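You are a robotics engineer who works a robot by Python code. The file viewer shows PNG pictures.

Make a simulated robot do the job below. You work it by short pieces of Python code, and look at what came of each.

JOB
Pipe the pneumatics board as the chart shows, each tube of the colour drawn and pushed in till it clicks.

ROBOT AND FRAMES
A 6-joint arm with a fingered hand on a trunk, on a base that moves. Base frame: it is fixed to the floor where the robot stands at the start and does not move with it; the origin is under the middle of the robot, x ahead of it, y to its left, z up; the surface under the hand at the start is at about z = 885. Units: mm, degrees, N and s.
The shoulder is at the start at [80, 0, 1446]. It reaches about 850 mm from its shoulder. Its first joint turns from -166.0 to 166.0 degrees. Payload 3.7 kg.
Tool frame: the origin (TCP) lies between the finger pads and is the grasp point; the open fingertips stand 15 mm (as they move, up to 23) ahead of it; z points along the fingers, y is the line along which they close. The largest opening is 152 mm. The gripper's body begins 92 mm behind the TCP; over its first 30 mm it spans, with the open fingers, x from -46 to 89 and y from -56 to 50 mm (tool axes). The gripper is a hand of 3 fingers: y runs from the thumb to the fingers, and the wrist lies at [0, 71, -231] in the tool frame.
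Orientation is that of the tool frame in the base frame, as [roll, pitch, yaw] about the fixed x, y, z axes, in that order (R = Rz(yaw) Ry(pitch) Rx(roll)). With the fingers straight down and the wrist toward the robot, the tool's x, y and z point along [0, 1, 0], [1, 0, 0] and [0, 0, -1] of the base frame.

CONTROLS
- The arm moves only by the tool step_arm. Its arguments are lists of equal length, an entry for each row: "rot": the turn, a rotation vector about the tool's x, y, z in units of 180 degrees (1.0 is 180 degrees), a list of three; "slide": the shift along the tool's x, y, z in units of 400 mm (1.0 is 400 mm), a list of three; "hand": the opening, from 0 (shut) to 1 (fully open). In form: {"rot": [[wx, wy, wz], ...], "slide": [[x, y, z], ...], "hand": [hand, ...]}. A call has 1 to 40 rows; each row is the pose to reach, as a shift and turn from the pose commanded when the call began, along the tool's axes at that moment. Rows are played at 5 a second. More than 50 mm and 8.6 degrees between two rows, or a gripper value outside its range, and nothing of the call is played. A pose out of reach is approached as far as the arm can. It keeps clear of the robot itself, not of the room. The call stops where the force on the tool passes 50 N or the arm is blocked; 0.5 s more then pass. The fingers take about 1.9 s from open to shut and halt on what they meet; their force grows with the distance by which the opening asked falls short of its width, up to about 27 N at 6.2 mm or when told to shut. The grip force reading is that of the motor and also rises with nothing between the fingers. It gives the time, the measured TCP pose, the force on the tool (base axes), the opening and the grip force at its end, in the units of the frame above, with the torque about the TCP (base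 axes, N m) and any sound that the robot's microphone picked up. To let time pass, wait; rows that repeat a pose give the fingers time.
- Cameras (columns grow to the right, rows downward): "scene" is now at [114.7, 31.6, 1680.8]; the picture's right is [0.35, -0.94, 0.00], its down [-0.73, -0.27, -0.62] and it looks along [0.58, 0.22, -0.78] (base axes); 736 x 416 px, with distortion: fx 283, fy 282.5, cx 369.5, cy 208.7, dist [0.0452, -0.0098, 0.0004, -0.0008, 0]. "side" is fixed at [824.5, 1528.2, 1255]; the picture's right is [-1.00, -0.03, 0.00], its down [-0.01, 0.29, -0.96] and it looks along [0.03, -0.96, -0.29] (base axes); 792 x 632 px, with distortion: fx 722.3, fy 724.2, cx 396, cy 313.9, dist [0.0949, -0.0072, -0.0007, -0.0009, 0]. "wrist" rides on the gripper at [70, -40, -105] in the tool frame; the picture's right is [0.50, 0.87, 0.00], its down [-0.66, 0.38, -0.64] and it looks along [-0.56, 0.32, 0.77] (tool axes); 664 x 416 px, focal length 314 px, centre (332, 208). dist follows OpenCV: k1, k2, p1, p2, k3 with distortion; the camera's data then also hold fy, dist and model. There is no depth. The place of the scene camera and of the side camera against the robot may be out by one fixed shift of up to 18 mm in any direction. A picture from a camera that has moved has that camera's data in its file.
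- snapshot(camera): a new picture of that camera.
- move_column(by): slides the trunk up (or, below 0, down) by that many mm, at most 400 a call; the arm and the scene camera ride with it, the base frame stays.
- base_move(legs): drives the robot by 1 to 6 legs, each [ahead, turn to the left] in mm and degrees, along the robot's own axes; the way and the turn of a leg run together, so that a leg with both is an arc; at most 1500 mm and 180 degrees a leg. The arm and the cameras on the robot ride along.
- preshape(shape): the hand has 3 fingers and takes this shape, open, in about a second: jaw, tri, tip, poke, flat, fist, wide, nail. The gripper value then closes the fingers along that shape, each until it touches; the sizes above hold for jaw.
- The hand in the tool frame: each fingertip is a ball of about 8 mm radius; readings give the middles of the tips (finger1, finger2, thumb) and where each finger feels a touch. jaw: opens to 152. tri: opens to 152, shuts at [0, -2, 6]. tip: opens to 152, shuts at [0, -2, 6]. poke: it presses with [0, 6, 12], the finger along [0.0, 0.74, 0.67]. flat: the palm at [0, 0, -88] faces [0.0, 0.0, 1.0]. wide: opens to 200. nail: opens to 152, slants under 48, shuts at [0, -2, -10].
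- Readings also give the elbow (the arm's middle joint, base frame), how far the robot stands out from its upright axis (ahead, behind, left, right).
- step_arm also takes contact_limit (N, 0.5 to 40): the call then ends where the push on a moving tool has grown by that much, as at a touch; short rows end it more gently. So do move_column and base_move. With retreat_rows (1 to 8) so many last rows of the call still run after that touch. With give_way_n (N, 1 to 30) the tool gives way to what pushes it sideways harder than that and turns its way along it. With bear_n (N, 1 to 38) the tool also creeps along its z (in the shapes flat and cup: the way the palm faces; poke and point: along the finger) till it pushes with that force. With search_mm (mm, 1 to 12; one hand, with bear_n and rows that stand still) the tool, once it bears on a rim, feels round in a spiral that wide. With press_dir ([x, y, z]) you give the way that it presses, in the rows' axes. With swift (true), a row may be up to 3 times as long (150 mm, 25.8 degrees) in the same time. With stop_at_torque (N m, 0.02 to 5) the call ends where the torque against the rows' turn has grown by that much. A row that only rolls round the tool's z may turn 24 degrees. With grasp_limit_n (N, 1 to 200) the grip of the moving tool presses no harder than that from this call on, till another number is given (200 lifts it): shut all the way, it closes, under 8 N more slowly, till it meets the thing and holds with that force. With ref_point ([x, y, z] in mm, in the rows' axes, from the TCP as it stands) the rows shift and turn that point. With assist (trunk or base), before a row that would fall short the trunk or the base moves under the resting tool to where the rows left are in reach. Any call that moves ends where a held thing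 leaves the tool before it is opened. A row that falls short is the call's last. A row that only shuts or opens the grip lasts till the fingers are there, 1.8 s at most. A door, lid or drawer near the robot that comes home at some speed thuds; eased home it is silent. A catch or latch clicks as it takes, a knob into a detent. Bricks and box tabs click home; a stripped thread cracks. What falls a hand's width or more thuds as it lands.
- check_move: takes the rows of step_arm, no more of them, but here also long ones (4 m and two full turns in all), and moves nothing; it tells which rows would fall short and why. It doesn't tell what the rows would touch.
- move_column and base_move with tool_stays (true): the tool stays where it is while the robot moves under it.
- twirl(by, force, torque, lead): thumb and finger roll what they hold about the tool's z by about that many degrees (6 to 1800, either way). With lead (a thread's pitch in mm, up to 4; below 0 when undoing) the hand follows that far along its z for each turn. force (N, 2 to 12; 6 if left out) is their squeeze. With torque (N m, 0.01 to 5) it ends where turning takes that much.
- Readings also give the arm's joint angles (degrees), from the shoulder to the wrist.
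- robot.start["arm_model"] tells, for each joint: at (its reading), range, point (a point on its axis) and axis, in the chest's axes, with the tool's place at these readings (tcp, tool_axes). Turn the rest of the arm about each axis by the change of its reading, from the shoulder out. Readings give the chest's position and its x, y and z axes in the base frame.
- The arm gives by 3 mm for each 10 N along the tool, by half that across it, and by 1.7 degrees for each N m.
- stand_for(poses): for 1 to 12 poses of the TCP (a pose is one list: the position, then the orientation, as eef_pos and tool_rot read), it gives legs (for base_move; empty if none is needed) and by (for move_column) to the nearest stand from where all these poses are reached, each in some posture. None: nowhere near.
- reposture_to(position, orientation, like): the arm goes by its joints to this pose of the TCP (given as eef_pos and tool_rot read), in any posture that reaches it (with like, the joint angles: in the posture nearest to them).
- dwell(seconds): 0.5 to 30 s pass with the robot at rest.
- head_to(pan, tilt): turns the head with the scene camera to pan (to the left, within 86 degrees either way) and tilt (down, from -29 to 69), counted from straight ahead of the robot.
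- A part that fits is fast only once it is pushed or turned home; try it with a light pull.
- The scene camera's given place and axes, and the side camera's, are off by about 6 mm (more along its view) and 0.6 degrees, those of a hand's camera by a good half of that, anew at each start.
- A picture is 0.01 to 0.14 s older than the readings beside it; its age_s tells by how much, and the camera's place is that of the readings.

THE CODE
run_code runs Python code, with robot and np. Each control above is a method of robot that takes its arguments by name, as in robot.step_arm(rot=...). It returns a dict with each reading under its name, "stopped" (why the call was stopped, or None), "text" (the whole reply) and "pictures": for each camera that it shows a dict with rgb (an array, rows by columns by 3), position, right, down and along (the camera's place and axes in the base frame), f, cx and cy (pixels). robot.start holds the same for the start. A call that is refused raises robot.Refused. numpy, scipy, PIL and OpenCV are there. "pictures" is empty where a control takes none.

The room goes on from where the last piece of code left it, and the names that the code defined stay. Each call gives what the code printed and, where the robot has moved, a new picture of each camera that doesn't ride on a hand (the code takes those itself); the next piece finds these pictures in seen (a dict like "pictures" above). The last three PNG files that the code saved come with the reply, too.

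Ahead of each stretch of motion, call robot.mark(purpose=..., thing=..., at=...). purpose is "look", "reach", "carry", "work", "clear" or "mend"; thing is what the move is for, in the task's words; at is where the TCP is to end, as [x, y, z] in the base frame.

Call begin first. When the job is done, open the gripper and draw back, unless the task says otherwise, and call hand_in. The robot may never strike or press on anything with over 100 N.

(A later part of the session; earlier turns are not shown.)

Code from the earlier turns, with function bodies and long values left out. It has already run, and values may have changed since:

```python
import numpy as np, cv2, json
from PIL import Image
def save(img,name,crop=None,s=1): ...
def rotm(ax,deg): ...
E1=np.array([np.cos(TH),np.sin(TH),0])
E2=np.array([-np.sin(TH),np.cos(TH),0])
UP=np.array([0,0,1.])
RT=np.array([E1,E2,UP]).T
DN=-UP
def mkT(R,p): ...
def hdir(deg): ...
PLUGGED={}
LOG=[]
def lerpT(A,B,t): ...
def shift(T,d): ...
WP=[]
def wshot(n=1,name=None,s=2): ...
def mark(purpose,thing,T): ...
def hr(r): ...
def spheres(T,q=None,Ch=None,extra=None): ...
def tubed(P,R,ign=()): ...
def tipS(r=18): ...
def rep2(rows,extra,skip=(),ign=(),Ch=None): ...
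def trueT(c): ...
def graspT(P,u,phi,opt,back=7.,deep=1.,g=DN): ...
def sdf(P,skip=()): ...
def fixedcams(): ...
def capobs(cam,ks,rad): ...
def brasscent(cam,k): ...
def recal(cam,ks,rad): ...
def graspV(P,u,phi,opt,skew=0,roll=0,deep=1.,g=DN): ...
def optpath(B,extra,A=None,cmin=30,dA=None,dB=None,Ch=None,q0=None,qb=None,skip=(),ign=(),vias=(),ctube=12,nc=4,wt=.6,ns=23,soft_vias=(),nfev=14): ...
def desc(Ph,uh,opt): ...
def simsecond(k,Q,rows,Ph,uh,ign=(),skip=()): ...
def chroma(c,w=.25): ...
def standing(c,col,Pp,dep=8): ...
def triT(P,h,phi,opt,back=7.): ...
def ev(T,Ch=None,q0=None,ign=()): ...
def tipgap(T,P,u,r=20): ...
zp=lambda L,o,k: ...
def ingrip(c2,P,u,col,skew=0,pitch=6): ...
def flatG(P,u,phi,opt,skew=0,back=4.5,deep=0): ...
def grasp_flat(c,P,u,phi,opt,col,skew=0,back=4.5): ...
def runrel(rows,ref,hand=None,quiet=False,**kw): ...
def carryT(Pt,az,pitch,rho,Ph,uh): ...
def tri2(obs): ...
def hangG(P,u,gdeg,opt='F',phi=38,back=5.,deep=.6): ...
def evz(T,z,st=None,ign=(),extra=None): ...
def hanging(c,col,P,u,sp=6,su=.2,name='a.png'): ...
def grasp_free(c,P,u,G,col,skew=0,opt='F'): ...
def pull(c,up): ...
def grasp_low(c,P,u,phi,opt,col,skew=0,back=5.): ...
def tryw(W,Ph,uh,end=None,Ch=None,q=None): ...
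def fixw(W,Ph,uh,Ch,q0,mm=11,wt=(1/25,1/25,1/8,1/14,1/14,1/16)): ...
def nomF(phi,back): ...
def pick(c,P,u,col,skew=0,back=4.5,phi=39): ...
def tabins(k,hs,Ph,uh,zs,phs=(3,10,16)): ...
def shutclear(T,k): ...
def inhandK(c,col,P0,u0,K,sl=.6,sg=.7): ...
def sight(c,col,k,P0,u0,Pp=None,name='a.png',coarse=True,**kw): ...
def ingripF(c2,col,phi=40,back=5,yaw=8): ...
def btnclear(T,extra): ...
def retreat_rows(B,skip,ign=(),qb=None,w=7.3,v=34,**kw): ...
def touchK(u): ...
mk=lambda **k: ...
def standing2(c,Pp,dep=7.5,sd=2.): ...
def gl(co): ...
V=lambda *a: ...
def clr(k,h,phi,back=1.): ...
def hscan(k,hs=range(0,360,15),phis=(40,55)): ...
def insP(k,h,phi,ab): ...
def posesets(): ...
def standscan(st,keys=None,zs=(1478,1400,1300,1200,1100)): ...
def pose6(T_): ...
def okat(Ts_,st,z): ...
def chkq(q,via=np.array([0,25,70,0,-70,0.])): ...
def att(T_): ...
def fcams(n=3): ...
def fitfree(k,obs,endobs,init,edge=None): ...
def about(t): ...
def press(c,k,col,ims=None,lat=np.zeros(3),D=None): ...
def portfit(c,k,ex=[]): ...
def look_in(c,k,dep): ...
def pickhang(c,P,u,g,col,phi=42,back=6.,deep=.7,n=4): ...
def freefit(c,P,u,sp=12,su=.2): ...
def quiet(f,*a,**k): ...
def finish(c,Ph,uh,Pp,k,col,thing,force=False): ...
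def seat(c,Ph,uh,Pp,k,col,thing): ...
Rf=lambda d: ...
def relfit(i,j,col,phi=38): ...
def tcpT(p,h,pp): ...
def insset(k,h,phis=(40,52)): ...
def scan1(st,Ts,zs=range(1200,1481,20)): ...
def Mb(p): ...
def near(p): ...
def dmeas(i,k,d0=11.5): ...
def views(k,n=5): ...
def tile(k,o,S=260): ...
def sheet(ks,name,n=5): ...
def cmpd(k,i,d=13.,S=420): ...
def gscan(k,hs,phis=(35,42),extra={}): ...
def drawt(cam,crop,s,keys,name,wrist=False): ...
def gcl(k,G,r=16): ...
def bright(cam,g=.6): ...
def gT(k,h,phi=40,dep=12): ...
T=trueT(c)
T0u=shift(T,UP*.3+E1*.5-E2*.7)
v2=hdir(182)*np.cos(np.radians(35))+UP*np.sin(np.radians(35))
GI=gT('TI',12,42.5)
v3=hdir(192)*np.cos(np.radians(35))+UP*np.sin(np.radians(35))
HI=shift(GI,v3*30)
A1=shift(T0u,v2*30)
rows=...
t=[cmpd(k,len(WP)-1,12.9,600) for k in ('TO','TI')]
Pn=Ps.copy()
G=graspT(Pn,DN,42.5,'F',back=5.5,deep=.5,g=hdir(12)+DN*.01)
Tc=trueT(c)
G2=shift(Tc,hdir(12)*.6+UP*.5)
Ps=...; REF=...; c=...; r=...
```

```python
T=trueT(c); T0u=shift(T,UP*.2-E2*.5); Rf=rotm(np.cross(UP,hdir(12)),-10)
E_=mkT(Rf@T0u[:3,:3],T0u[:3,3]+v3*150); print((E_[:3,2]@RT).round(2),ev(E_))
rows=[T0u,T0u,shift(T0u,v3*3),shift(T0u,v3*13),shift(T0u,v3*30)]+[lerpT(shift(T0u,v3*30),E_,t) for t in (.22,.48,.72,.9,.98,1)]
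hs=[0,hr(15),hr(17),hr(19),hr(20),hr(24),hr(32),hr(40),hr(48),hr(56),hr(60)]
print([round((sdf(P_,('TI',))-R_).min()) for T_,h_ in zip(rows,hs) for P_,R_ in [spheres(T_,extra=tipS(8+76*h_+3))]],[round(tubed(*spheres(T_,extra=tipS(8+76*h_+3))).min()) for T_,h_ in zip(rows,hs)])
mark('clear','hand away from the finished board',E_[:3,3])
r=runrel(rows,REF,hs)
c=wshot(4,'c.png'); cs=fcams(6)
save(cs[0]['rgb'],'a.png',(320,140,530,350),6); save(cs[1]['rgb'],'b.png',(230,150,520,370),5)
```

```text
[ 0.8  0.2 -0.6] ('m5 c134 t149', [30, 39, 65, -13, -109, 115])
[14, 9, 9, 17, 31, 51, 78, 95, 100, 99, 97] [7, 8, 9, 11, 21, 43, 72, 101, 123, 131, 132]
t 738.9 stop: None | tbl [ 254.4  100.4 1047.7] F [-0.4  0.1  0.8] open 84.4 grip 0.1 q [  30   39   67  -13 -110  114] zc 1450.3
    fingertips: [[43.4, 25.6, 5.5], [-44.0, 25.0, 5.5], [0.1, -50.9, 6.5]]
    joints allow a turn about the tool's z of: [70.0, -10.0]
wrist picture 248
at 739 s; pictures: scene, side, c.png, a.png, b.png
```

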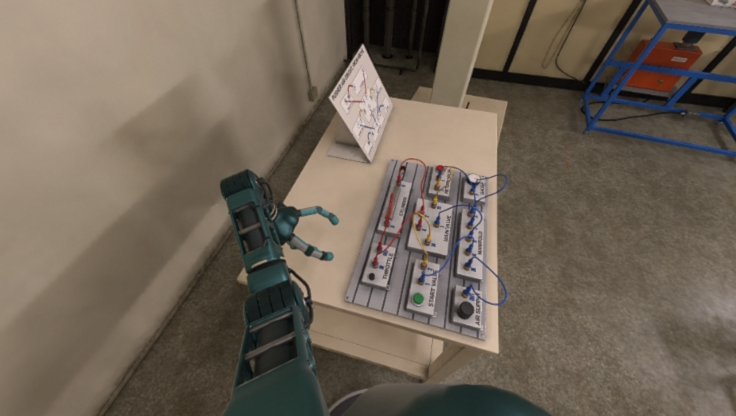

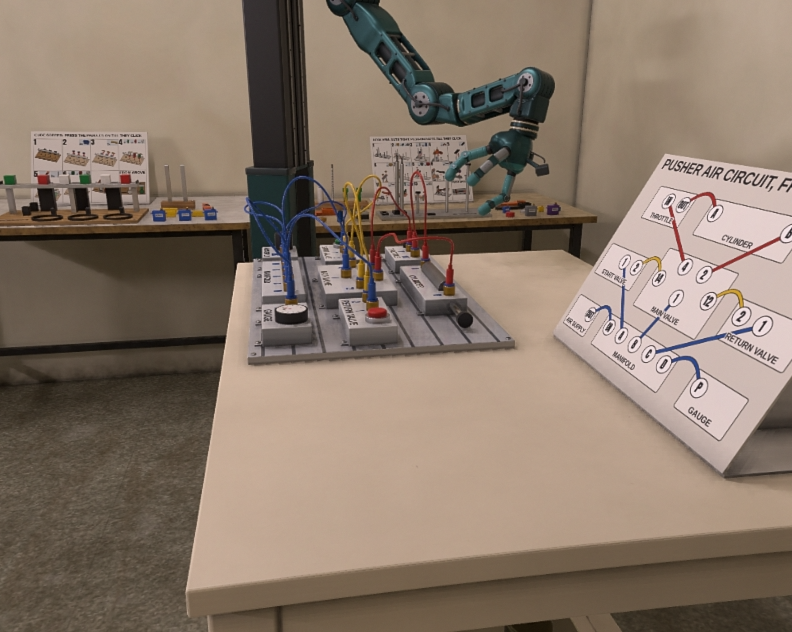

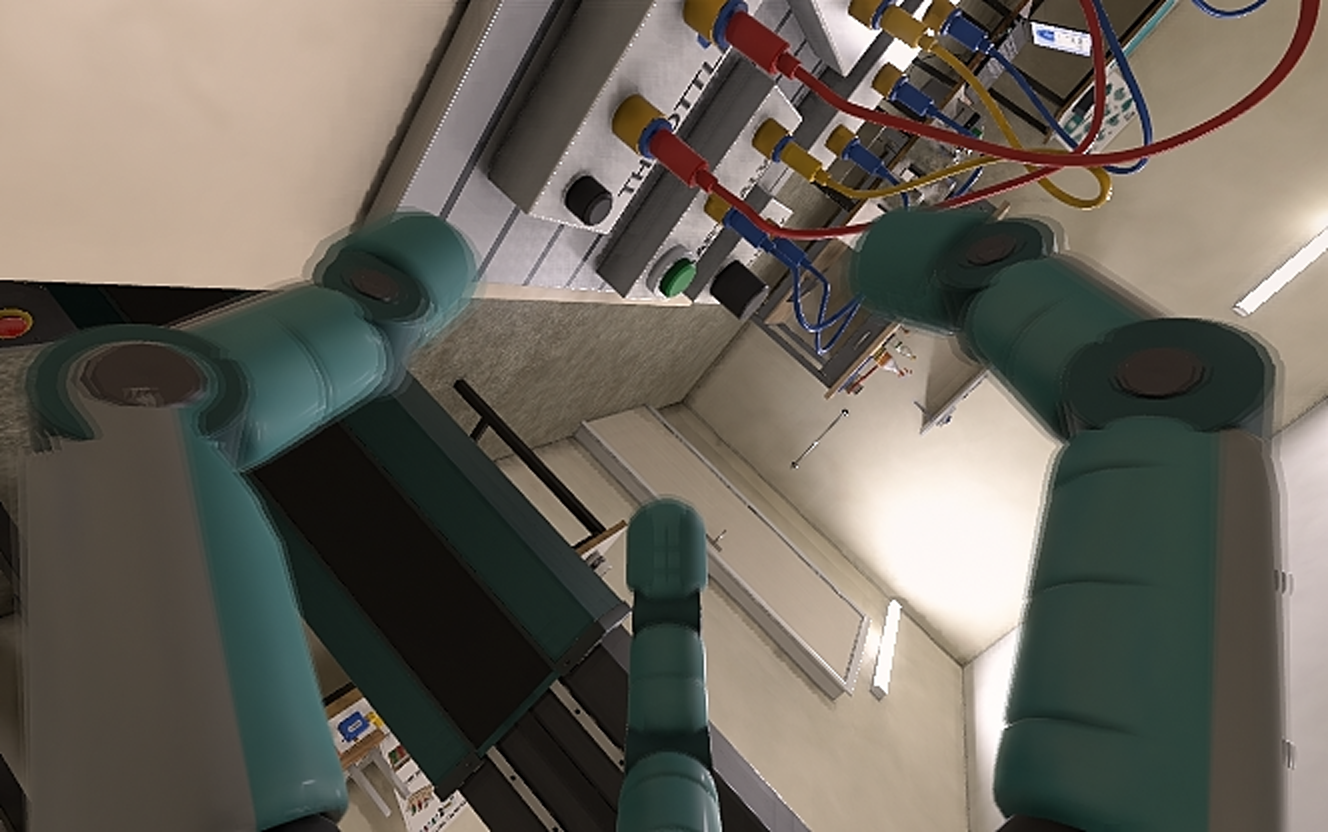

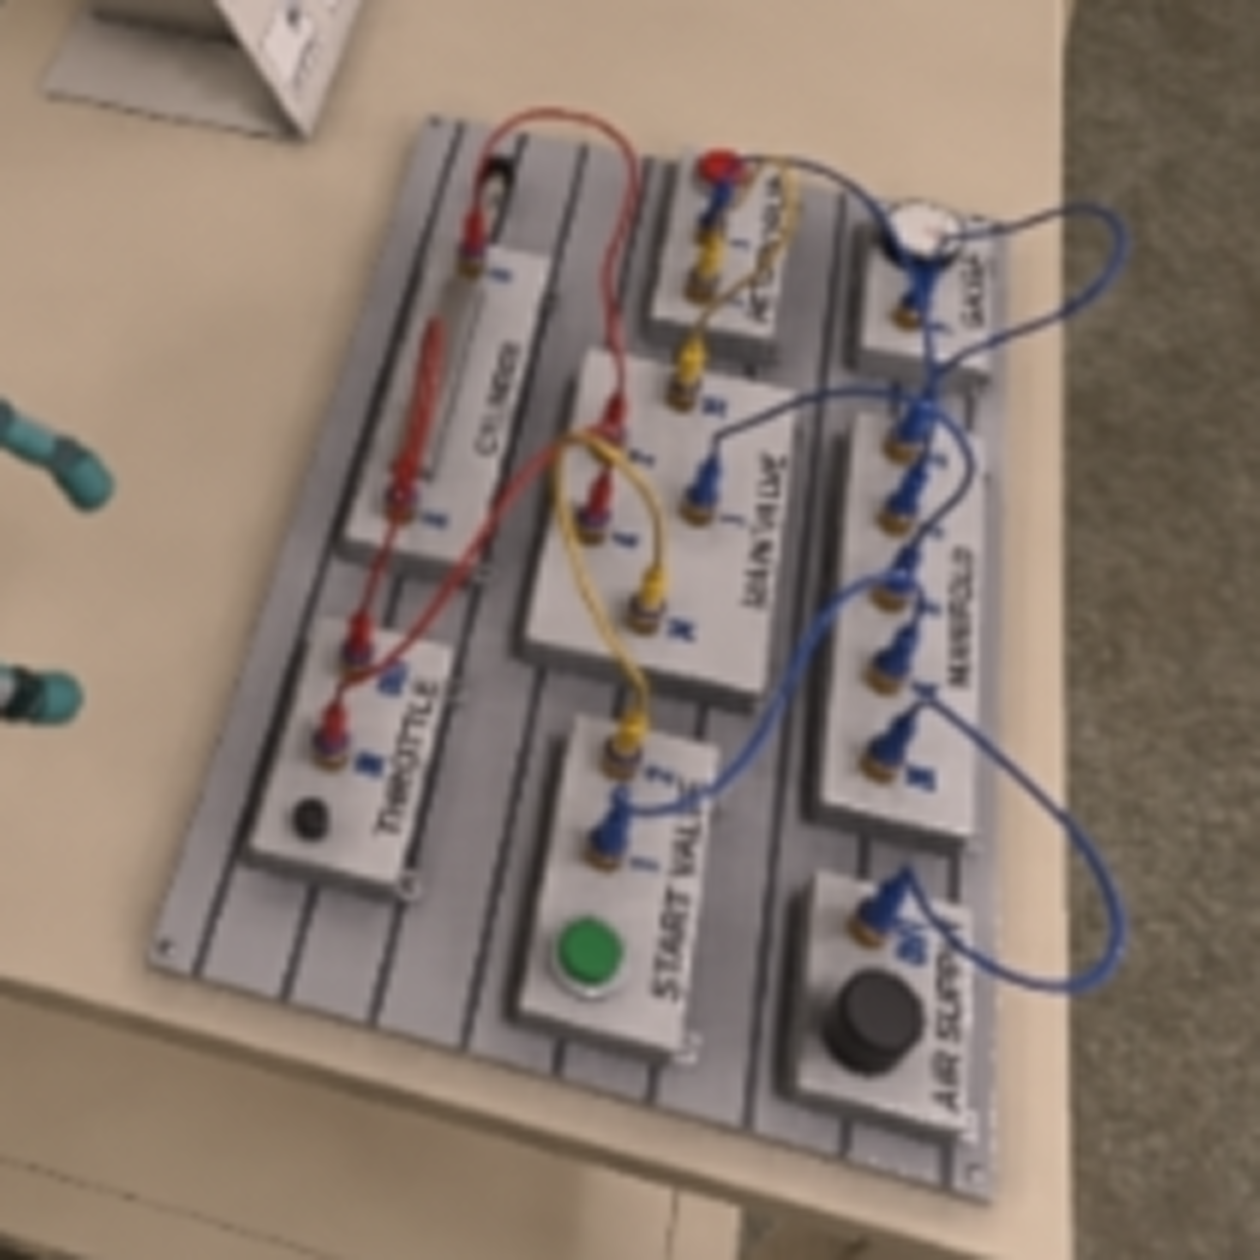

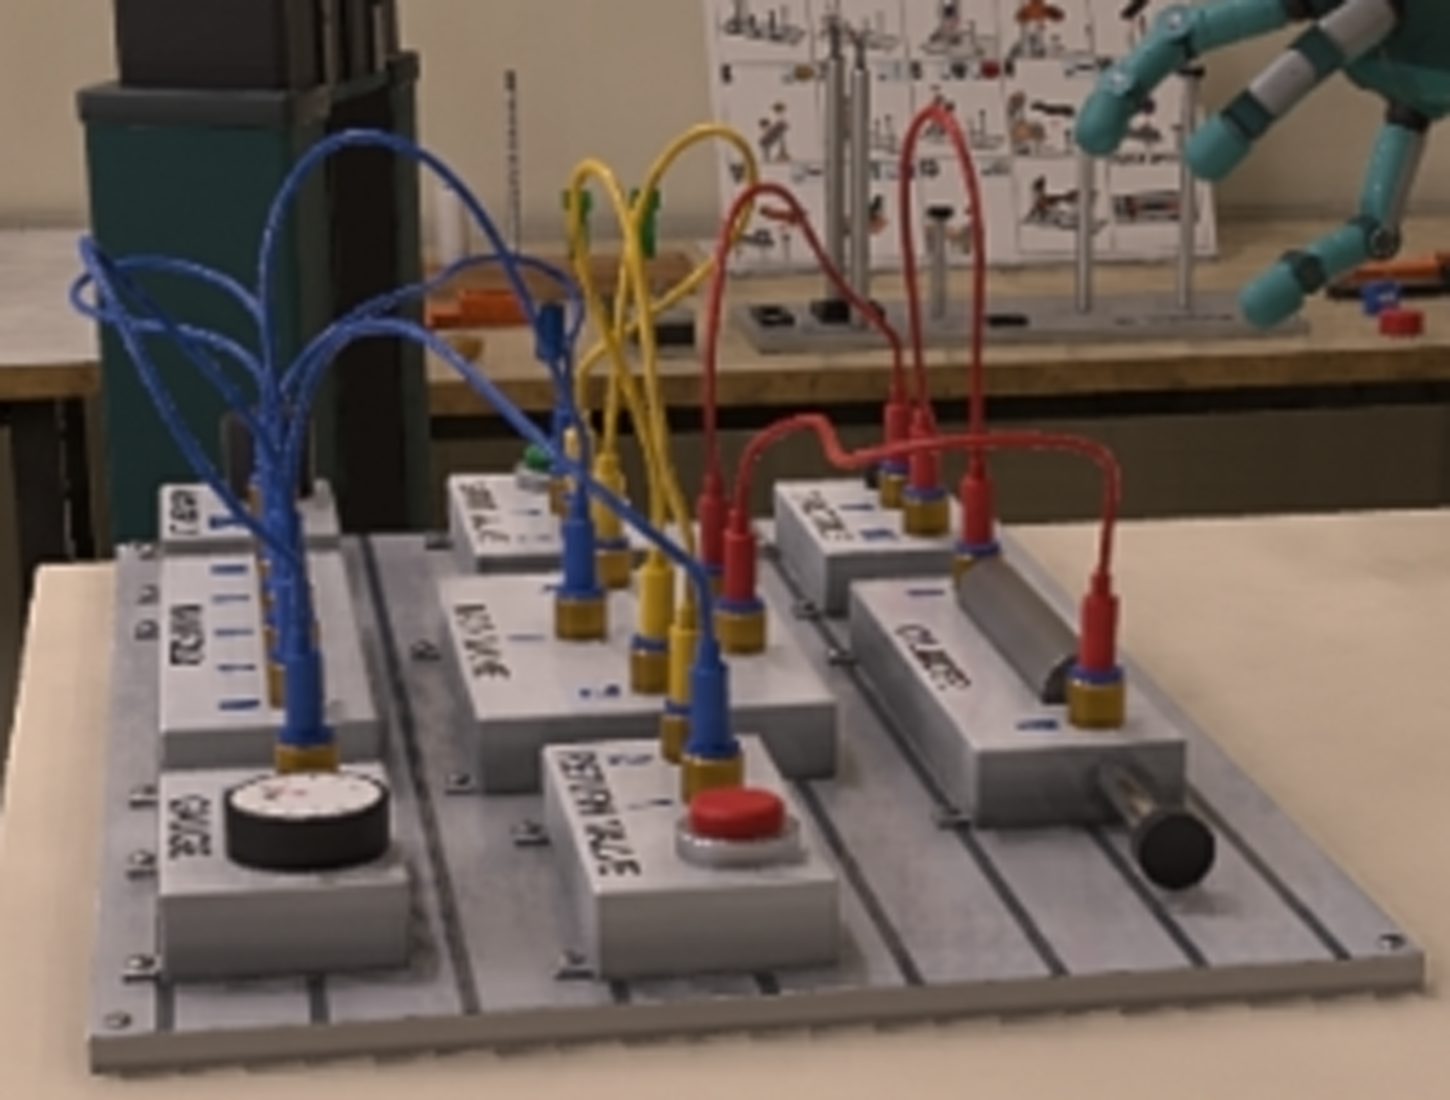

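```python
c=wshot(3)
for k in ('TO','TI','S2'):
    print(k); Pq=portfit(c,k); Ps,us=standing2(c,Pq,12.4,sd=3.)
save(cs[1]['rgb'],'a.png',(550,150,792,440),5)
print(PLUGGED); print([ (l['clock'],[x for x in l['text'].split('\n') if 'heard' in x]) for l in LOG if 'heard' in l.get('text','') and 'snap' not in l['text']])
print(max(np.linalg.norm(l['ft_force']) for l in LOG if 'ft_force' in l))
```

```text
wrist picture 249
TO
port [384.7 179.1 942.6] err 0.19 n 40
standing plug [384.9 179.3 954.9] tilt [-0.5 -0.8] depth 12.4 err 0.15 n 60
TI
port [384.3 128.9 942.7] err 0.07 n 64
standing plug [384.3 129.  954.9] tilt [ 0.1 -0. ] depth 12.5 err 0.12 n 54
S2
port [520.1 160.2 942.6] err 0.11 n 51
standing plug [520.2 160.8 954.6] tilt [-0.5 -1.8] depth 12.7 err 0.15 n 40
{'TO': 'r', 'CA': 'r', 'CB': 'r', 'M2': 'r', 'M1': 'b', 'B': 'b', 'R2': 'y', 'M12': 'y', 'R1': 'b', 'C': 'b', 'P': 'b', 'D': 'b', 'TI': 'r', 'M4': 'r', 'S2': 'y', 'M14': 'y', 'S1': 'b', 'A': 'b', 'SUP': 'b', 'IN': 'b'}
[(550.0, ['heard: pop'])]
25.072096043211065
at 739 s; pictures: a.png
```

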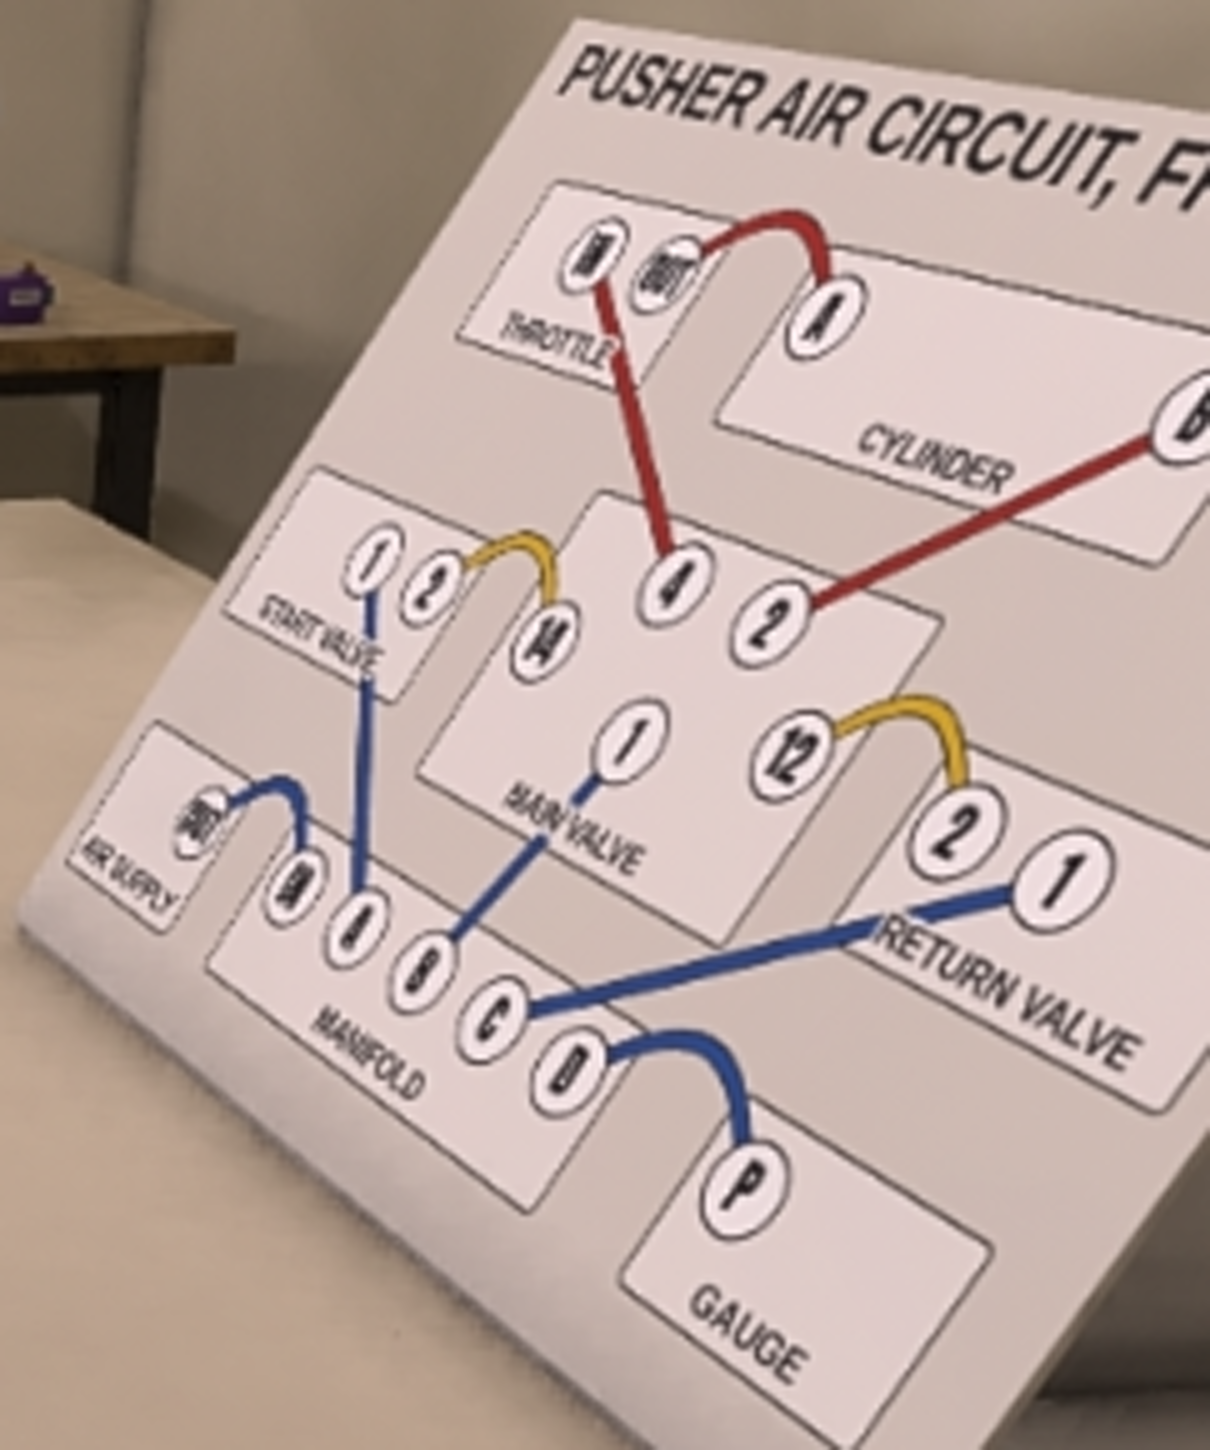

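Request:
hand_in()

```text
Handed in.
```

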